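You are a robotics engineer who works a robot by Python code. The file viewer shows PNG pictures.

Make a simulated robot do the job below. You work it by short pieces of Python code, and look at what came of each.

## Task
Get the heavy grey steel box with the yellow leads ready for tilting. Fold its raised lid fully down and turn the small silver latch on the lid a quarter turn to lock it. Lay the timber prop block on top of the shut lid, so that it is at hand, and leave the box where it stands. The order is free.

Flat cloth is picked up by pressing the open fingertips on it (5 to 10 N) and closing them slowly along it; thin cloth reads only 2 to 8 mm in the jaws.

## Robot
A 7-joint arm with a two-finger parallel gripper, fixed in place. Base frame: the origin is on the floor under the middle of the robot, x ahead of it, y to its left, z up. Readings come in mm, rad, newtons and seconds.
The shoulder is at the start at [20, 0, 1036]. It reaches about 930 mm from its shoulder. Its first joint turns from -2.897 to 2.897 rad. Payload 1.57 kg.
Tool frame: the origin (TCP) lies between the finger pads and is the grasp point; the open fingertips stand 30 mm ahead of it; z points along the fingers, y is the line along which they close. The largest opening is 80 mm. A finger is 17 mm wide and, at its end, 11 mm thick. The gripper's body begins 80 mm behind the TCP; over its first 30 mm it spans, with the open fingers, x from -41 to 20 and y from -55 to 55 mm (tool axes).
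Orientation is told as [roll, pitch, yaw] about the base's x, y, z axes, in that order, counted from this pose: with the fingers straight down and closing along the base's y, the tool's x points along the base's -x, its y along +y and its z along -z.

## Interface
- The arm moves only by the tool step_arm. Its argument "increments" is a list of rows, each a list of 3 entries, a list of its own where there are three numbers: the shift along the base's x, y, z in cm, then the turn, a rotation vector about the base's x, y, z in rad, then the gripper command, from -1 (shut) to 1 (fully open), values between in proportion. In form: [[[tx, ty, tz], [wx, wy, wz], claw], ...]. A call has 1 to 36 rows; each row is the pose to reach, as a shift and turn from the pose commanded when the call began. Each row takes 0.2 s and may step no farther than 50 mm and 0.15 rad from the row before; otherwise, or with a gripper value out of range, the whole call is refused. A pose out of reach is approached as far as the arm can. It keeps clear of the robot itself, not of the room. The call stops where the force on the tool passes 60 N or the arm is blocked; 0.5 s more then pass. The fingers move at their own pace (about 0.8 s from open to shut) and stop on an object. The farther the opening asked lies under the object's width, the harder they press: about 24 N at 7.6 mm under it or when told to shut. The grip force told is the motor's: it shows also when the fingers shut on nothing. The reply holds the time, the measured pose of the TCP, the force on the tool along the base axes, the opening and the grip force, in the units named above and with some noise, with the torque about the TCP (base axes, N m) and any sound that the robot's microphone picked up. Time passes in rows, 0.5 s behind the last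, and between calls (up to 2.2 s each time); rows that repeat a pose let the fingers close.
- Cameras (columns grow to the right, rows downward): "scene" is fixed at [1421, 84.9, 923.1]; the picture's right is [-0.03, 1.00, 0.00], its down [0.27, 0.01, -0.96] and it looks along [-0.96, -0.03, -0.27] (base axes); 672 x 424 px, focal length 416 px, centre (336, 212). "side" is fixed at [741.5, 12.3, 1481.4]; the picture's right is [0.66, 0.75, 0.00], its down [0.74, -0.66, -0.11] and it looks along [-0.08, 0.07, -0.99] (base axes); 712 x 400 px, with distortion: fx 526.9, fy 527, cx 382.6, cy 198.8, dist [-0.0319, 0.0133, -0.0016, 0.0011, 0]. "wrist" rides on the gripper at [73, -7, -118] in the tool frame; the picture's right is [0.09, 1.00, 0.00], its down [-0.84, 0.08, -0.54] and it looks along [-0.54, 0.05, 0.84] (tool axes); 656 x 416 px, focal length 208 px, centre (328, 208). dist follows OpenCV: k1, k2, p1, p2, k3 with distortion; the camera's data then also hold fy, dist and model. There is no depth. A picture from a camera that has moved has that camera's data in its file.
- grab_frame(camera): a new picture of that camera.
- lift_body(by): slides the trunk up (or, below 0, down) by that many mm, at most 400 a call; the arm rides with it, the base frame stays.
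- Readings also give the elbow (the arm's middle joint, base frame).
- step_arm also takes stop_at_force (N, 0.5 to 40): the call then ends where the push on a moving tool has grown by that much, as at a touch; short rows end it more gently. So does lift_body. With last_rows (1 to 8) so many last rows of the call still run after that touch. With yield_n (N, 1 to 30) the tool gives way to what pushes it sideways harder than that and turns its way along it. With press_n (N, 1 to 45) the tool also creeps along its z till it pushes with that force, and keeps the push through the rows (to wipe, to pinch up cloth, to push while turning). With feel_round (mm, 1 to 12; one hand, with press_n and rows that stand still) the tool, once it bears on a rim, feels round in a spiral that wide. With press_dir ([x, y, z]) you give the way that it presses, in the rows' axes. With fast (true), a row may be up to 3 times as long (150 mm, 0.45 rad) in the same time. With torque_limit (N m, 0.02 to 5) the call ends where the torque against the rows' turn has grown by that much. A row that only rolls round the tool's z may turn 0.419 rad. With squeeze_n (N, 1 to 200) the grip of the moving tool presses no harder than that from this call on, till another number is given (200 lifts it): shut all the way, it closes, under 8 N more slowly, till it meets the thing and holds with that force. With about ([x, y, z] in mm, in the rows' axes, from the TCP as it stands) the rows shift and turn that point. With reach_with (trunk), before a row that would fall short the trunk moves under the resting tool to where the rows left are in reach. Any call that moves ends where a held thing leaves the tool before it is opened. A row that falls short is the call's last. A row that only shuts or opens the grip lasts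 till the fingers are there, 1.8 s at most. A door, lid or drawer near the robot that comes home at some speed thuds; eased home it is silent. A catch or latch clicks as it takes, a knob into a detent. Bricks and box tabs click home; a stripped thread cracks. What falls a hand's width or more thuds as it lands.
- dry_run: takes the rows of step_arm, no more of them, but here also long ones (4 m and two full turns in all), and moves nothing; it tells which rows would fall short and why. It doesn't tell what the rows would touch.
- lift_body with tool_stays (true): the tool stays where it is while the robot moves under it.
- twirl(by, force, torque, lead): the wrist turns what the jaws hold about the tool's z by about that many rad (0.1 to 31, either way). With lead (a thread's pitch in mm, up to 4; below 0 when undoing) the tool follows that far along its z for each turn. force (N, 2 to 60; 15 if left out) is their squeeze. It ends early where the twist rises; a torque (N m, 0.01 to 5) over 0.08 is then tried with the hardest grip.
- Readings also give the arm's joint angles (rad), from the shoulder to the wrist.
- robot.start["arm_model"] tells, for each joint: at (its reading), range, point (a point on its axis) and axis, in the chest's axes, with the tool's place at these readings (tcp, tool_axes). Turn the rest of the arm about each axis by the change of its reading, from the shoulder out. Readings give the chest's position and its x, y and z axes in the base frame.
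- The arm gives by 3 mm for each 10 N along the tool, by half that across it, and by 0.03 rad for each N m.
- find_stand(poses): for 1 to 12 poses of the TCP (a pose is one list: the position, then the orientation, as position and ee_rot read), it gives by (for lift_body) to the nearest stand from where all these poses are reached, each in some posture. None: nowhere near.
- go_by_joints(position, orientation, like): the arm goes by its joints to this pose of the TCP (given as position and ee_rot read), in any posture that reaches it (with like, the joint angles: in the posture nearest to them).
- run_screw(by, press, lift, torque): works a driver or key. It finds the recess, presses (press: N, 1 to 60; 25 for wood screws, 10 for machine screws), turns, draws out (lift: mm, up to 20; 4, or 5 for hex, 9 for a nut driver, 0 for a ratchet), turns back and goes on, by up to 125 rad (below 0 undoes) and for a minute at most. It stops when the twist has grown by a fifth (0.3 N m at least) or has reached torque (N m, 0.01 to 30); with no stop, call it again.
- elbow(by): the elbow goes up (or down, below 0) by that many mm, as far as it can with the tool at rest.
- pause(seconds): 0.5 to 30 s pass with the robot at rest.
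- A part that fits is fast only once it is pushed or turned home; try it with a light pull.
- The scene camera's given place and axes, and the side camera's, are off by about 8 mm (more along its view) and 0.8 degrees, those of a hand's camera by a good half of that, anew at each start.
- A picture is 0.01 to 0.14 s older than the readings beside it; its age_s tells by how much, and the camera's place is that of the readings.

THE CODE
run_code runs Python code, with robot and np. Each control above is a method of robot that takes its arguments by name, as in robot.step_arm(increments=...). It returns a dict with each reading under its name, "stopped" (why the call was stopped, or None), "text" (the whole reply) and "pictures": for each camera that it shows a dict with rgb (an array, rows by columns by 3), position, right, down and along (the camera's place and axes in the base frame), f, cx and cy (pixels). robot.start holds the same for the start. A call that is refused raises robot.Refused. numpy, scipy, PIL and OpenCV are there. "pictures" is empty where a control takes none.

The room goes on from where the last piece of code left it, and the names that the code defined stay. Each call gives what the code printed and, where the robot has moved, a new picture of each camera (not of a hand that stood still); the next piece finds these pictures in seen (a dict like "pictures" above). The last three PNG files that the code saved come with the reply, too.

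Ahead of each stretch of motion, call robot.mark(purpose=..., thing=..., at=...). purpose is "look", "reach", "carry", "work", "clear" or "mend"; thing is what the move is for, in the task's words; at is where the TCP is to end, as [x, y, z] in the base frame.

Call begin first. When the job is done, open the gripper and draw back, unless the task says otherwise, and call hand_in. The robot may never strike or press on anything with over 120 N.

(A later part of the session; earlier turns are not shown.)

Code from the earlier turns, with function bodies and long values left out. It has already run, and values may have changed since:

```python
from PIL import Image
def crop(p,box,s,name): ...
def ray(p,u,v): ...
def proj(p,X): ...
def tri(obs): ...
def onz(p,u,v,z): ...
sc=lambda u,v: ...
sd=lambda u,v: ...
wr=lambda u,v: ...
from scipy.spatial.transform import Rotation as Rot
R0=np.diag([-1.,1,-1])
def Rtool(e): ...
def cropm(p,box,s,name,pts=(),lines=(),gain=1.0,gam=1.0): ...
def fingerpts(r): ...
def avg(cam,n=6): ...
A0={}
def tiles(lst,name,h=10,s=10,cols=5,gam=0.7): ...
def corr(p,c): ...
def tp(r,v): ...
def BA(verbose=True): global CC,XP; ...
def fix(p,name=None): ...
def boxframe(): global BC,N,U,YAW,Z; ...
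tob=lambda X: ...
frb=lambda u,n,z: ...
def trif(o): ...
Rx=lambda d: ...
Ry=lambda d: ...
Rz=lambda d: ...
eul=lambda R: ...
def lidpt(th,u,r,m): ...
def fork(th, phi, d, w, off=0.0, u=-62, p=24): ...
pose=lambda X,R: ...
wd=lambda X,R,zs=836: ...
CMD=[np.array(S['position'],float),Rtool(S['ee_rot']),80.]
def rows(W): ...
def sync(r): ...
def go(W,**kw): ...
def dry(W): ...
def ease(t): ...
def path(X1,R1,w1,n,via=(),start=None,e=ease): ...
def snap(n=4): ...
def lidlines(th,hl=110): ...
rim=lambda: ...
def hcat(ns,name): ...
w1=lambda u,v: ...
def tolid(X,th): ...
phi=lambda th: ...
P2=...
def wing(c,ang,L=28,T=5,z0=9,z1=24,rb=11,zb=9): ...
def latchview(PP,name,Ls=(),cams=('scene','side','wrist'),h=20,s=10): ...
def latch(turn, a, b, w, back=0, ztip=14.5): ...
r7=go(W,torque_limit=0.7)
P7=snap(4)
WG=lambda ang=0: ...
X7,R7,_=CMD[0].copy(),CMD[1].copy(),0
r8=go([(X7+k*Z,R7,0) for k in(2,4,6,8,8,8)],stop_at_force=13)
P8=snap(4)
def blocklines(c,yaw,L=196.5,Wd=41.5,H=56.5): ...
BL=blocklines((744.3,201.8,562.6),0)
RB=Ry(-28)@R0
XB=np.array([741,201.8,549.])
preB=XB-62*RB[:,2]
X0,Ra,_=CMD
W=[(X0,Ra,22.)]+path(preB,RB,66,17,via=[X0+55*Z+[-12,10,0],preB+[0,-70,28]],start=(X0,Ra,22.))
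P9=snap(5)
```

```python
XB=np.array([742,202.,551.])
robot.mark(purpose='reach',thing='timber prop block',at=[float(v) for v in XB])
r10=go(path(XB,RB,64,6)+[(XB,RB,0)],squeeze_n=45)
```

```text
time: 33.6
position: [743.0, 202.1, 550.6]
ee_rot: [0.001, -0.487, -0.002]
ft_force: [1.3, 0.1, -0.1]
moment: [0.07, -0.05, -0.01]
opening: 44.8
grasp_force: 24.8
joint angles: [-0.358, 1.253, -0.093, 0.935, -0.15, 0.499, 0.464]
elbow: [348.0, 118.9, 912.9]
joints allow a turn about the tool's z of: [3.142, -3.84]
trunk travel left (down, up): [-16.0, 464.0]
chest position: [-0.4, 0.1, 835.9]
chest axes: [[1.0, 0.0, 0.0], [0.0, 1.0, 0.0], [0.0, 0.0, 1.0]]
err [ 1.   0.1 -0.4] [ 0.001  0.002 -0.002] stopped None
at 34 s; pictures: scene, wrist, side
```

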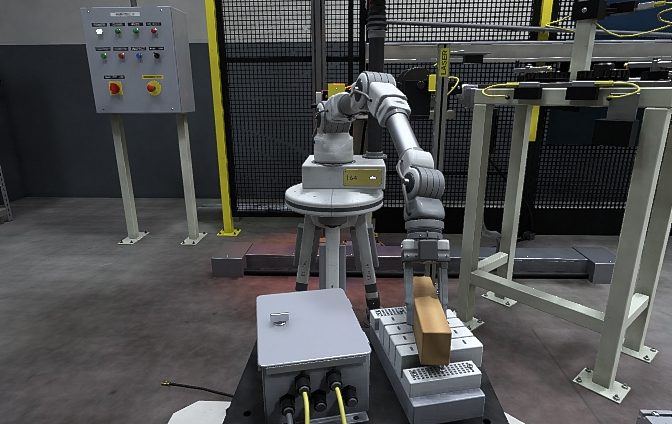

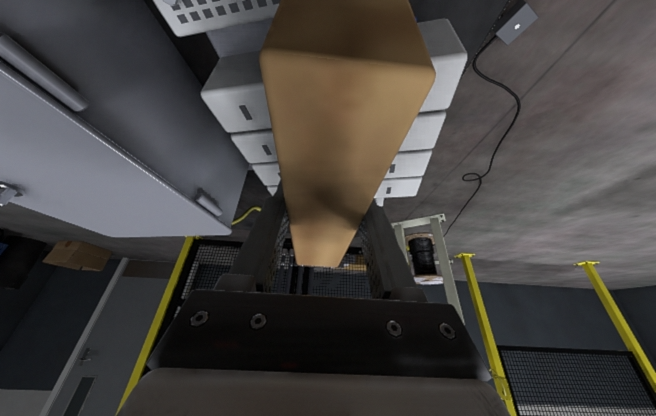

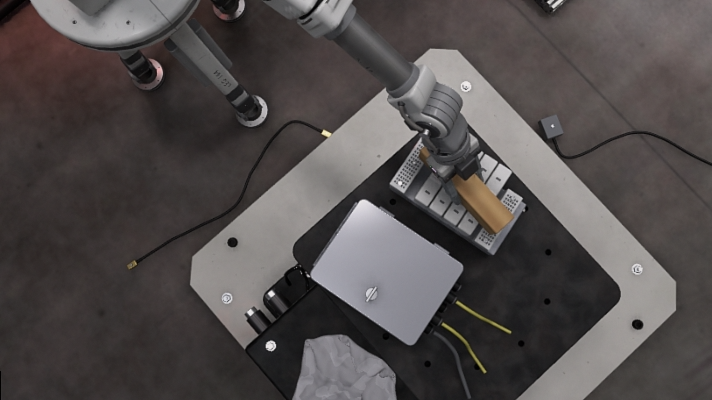

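```python
RP=Rz(np.degrees(YAW))@RB; XPl=frb(-3,20,6+45)
W=path(XPl+12*Z,RP,0,16,via=[XB+[0,0,85],XPl+[0,15,55]])
for X,R,w in W: print(tob(X+R@RB.T@[100,-23,-45]).round(),int(wd(X,R)))
dry(W)
robot.mark(purpose='carry',thing='timber prop block',at=[float(v) for v in XPl])
r11=go(W)
P11=snap(3)
BL=blocklines(np.array(r11['position'])+3*U+13*Z,np.degrees(YAW),198,45,58)
cropm(fix(P11['side']),(300,190,480,360),3,'t0.png',[],BL);cropm(fix(P11['scene']),(245,250,385,390),4,'t1.png',[],BL);hcat(['t0.png','t1.png'],'a.png')
```

```text
[120. 161. -18.] 653
[120. 161. -10.] 652
[120. 159.   1.] 650
[120. 153.  13.] 647
[119. 142.  25.] 643
[117. 127.  35.] 639
[114. 107.  43.] 635
[111.  84.  47.] 632
[107.  61.  48.] 631
[104.  40.  45.] 631
[101.  23.  41.] 632
[99. 10. 35.] 633
[98.  3. 29.] 634
[97. -1. 23.] 635
[97. -3. 19.] 636
[97. -3. 18.] 636
every row is in reach
time: 37.3
position: [756.9, 11.5, 590.3]
ee_rot: [-0.001, -0.486, 0.247]
ft_force: [-0.4, -0.3, -1.9]
moment: [-0.03, -0.02, -0.01]
opening: 44.8
grasp_force: 23.9
joint angles: [0.161, 1.143, 0.283, 1.075, -0.208, 0.48, -0.187]
elbow: [360.2, -45.7, 955.5]
joints allow a turn about the tool's z of: [3.84, -3.316]
trunk travel left (down, up): [-16.0, 464.0]
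chest position: [-0.3, 0.1, 836.3]
chest axes: [[1.0, 0.0, -0.0003], [0.0, 1.0, 0.0], [0.0003, 0.0, 1.0]]
err [-0.012 -0.874  0.817] [-0.002  0.002  0.001] stopped None
at 37 s; pictures: scene, wrist, side, a.png
```

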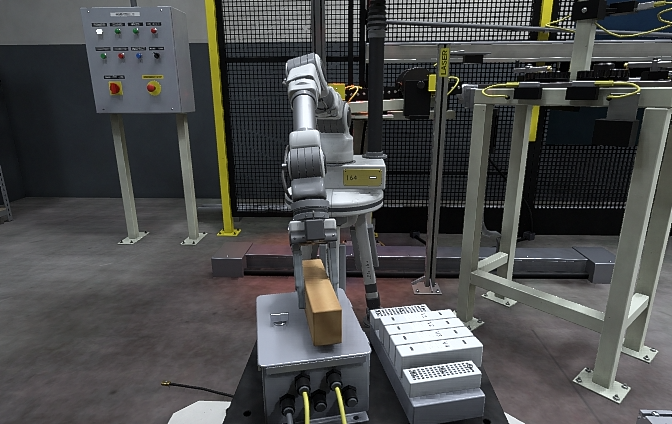

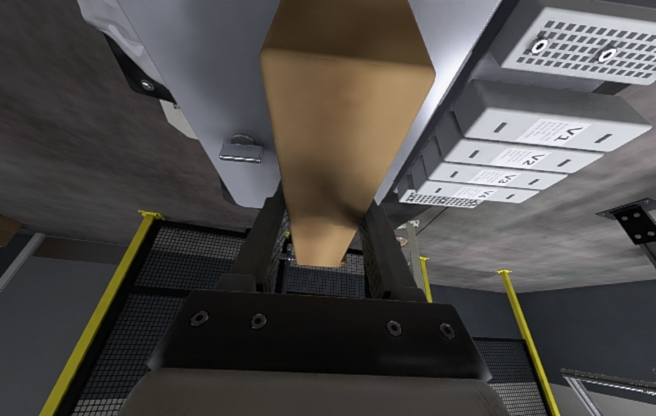

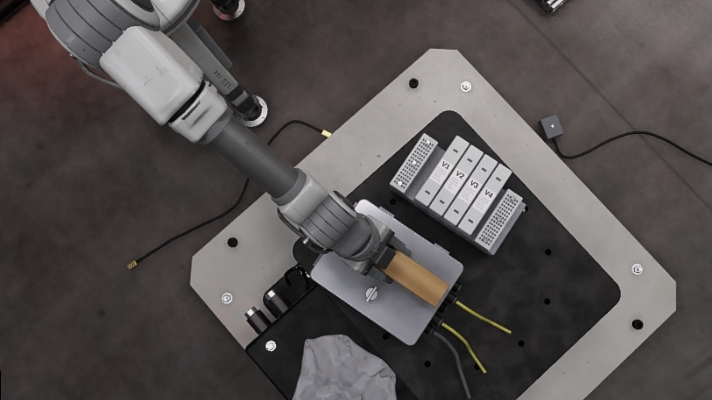

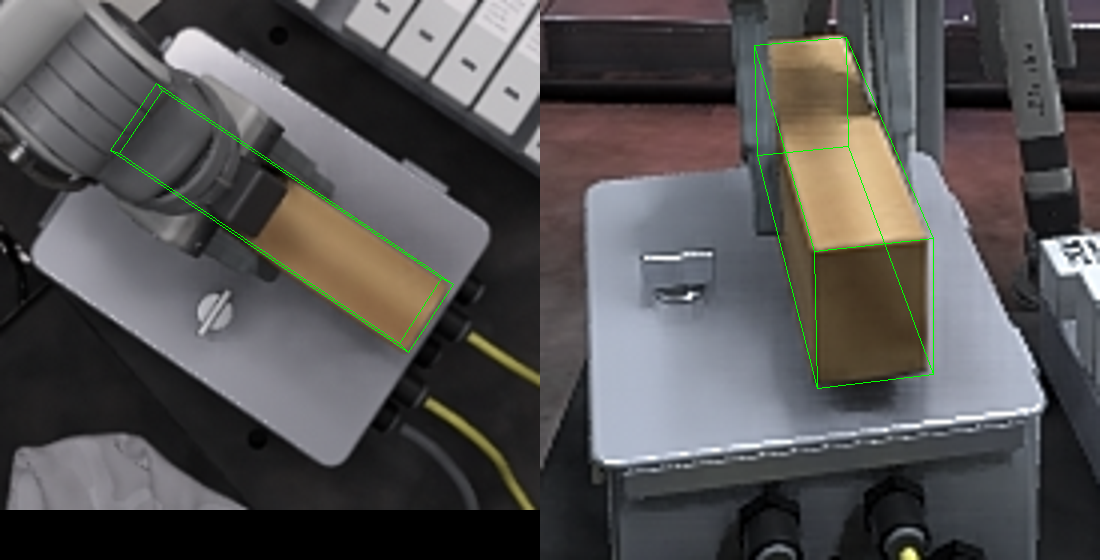

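```python
robot.mark(purpose='carry',thing='timber prop block',at=[float(v) for v in XPl])
r12=go([(XPl+k*Z,RP,0) for k in(9,6,3.5,1.5,0,-1.5,-3,-4.5,-6)],stop_at_force=4)
```

```text
time: 39.4
position: [757.6, 11.5, 577.7]
ee_rot: [0.0, -0.488, 0.246]
ft_force: [1.0, -0.5, -1.6]
moment: [0.03, -0.09, 0.0]
opening: 44.8
grasp_force: 23.8
joint angles: [0.159, 1.166, 0.279, 1.065, -0.208, 0.466, -0.188]
elbow: [361.7, -45.0, 946.7]
joints allow a turn about the tool's z of: [3.84, -3.316]
trunk travel left (down, up): [-17.0, 463.0]
chest position: [-0.3, 0.1, 836.2]
chest axes: [[1.0, 0.0, -0.0002], [0.0, 1.0, 0.0], [0.0002, 0.0, 1.0]]
stopped in row 8: the force on the tool changed by as much as was asked; the commanded pose now lies on the row's line, as far along as the tool got
err [ 0.688 -0.874  6.217] [-0.     0.001  0.001] stopped stopped in row 8: the force on the tool changed by as much as was asked; the commanded pose now lies on the row's line, as far along as the tool got
at 39 s; pictures: scene, wrist, side
```

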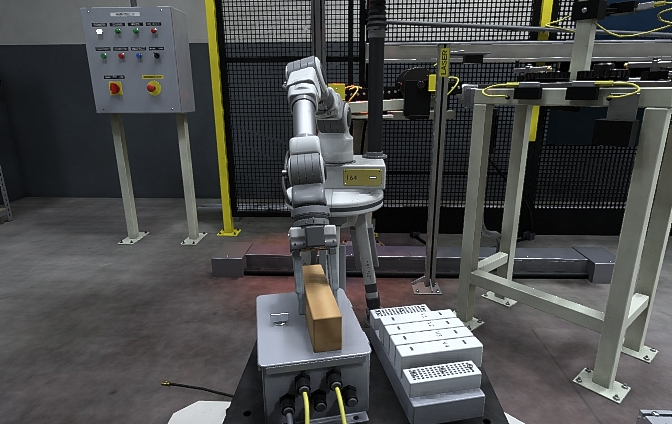

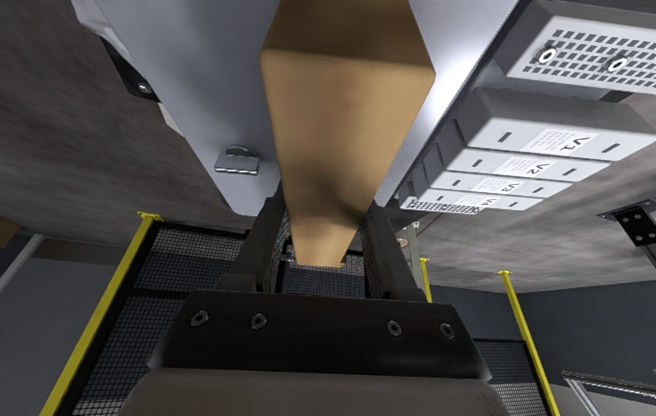

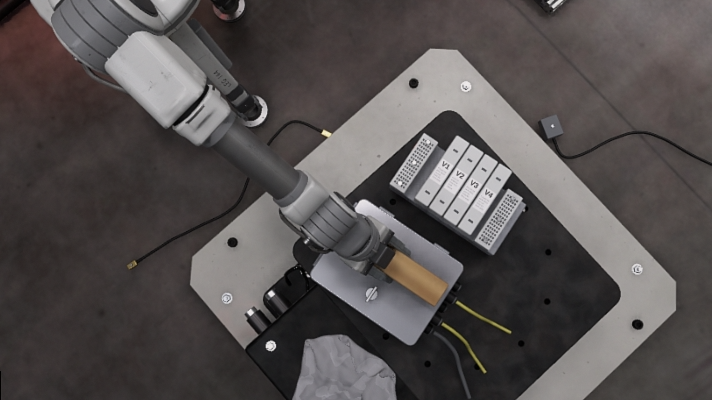

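```python
X0,Ra=CMD[0].copy(),CMD[1].copy()
XE=X0-150*U+175*Z
robot.mark(purpose='clear',thing='timber prop block',at=[float(v) for v in XE])
r=go([(X0,Ra,63.)])
W=path(XE,Ra,80,10,via=[X0-100*Ra[:,2]])
W=[(X,R,63. if i<3 else 80.) for i,(X,R,w) in enumerate(W)]
r13=go(W)
P13=snap(4)
BL=blocklines(frb(0,19,6+57.5),np.degrees(YAW),197,44,57.5)
cropm(fix(P13['side']),(290,120,550,370),4,'a.png',[XP['f1'],XP['f2']],BL+WG(-90)+lidlines(0)[:1]);cropm(fix(P13['scene']),(230,230,520,424),4,'b.png',[],BL+lidlines(0)[:1])
Image.fromarray(np.clip(np.abs(P13['side']['rgb'].astype(int)-A0['side']['rgb'])*3,0,255).astype(np.uint8)).save('c.png')
```

```text
time: 40.0
position: [757.7, 11.5, 577.9]
ee_rot: [0.0, -0.488, 0.246]
ft_force: [-0.1, -0.1, -0.1]
mean force: [-0.22, -0.17, -0.92]
moment: [-0.01, 0.0, -0.01]
opening: 63.0
grasp_force: 0.0
joint angles: [0.159, 1.166, 0.279, 1.065, -0.208, 0.466, -0.188]
elbow: [361.7, -45.0, 946.7]
joints allow a turn about the tool's z of: [3.84, -3.316]
trunk travel left (down, up): [-17.0, 463.0]
chest position: [-0.4, 0.1, 836.3]
chest axes: [[1.0, 0.0, 0.0], [0.0, 1.0, 0.0], [0.0, 0.0, 1.0]]
err [0.1 0.  0.2] [0. 0. 0.] stopped None
time: 42.4
position: [610.6, -24.4, 750.2]
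ee_rot: [0.0, -0.491, 0.246]
ft_force: [0.7, 0.3, -0.5]
moment: [0.02, 0.0, -0.01]
opening: 79.7
grasp_force: 0.1
joint angles: [0.412, 0.539, 0.414, 1.738, -0.112, 0.438, -0.258]
elbow: [218.5, -72.9, 1126.9]
joints allow a turn about the tool's z of: [4.189, -3.491]
trunk travel left (down, up): [-17.0, 463.0]
chest position: [-0.4, 0.1, 836.3]
chest axes: [[1.0, 0.0, 0.0], [0.0, 1.0, 0.0], [0.0, 0.0, 1.0]]
err [-1.489  0.521 -2.5  ] [ 0.001 -0.003  0.   ] stopped None
at 42 s; pictures: scene, wrist, side, a.png, b.png, c.png
```

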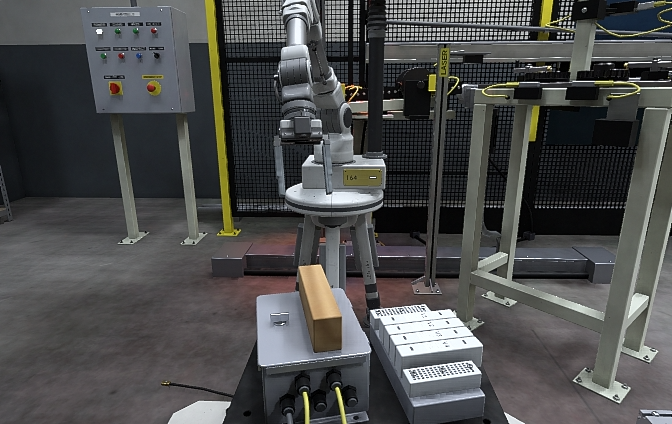

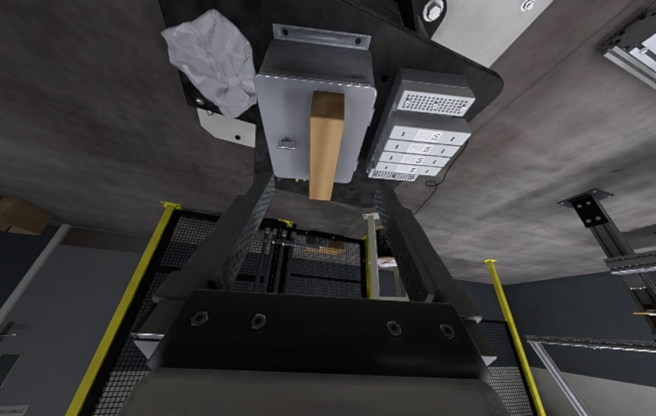

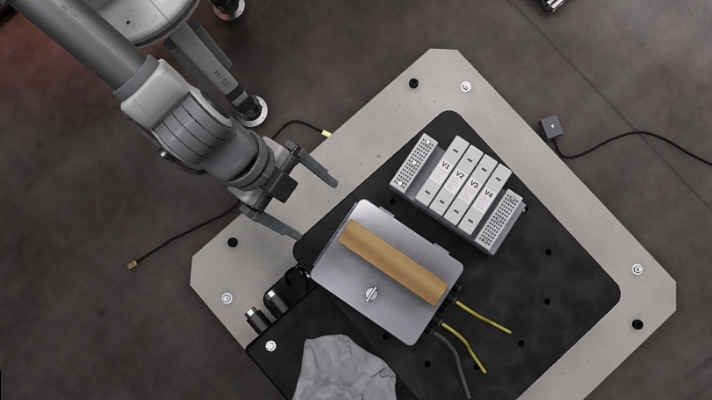

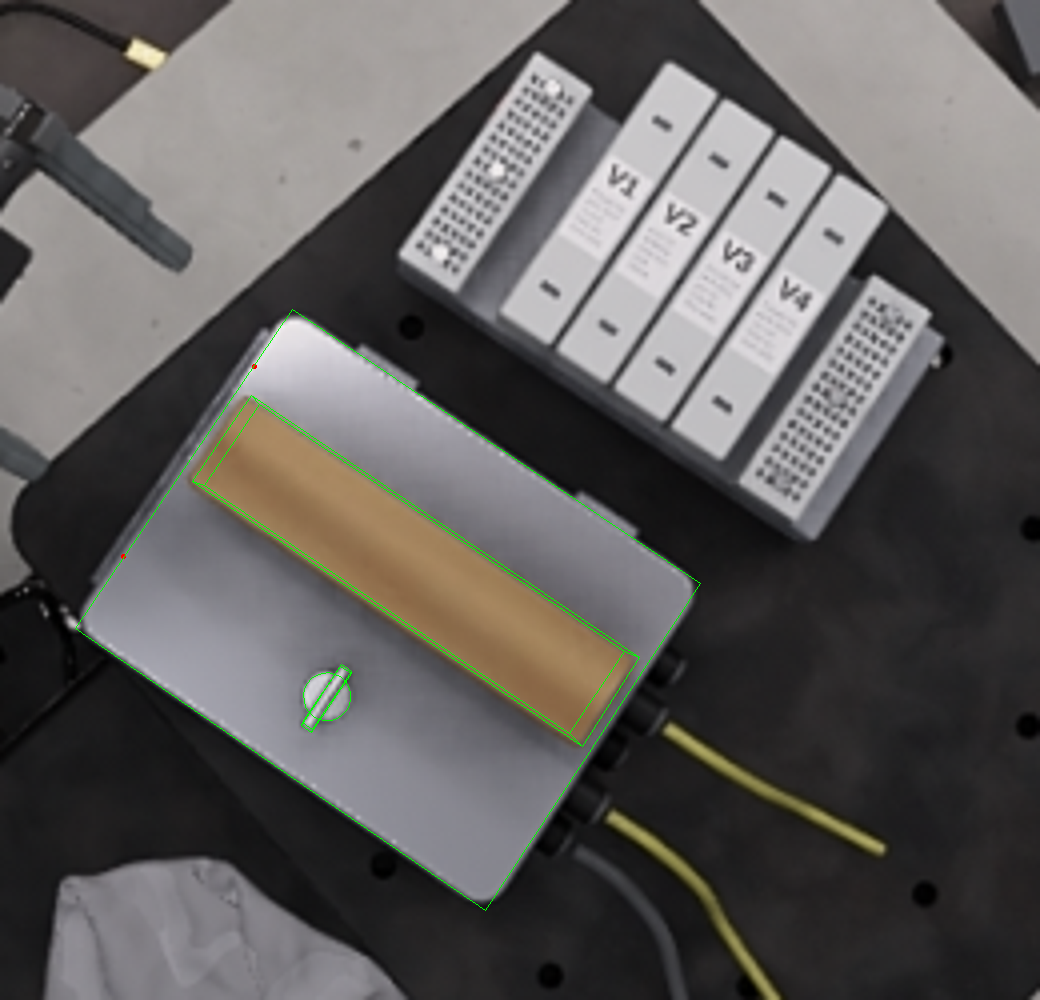

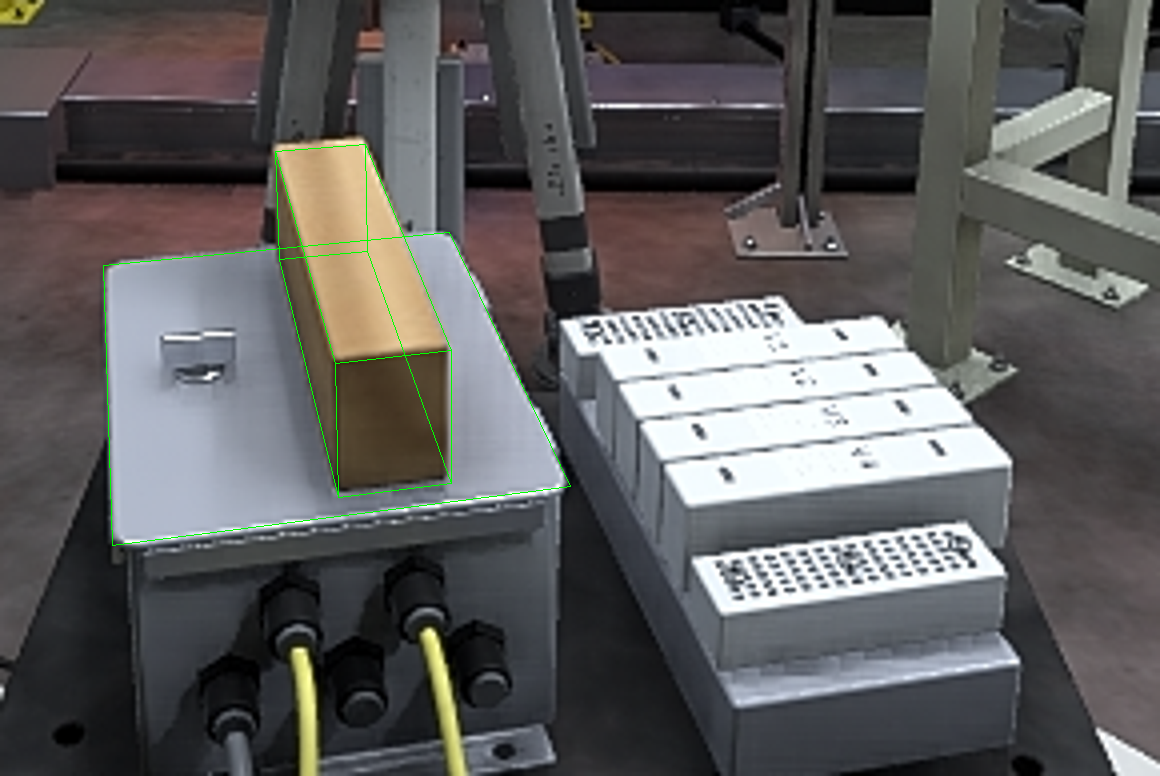

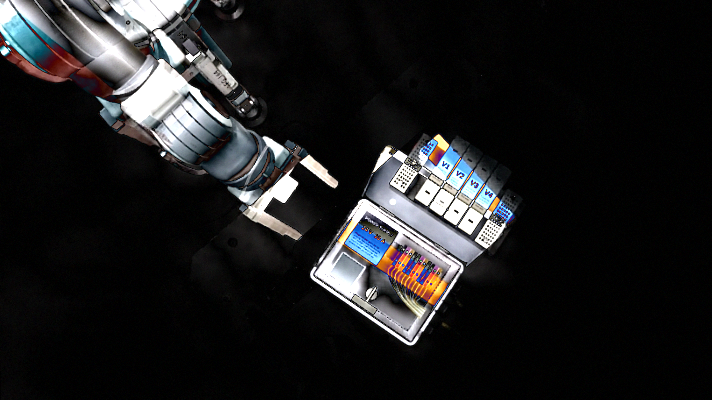

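Request:
hand_in()

```text
Handed in.
```

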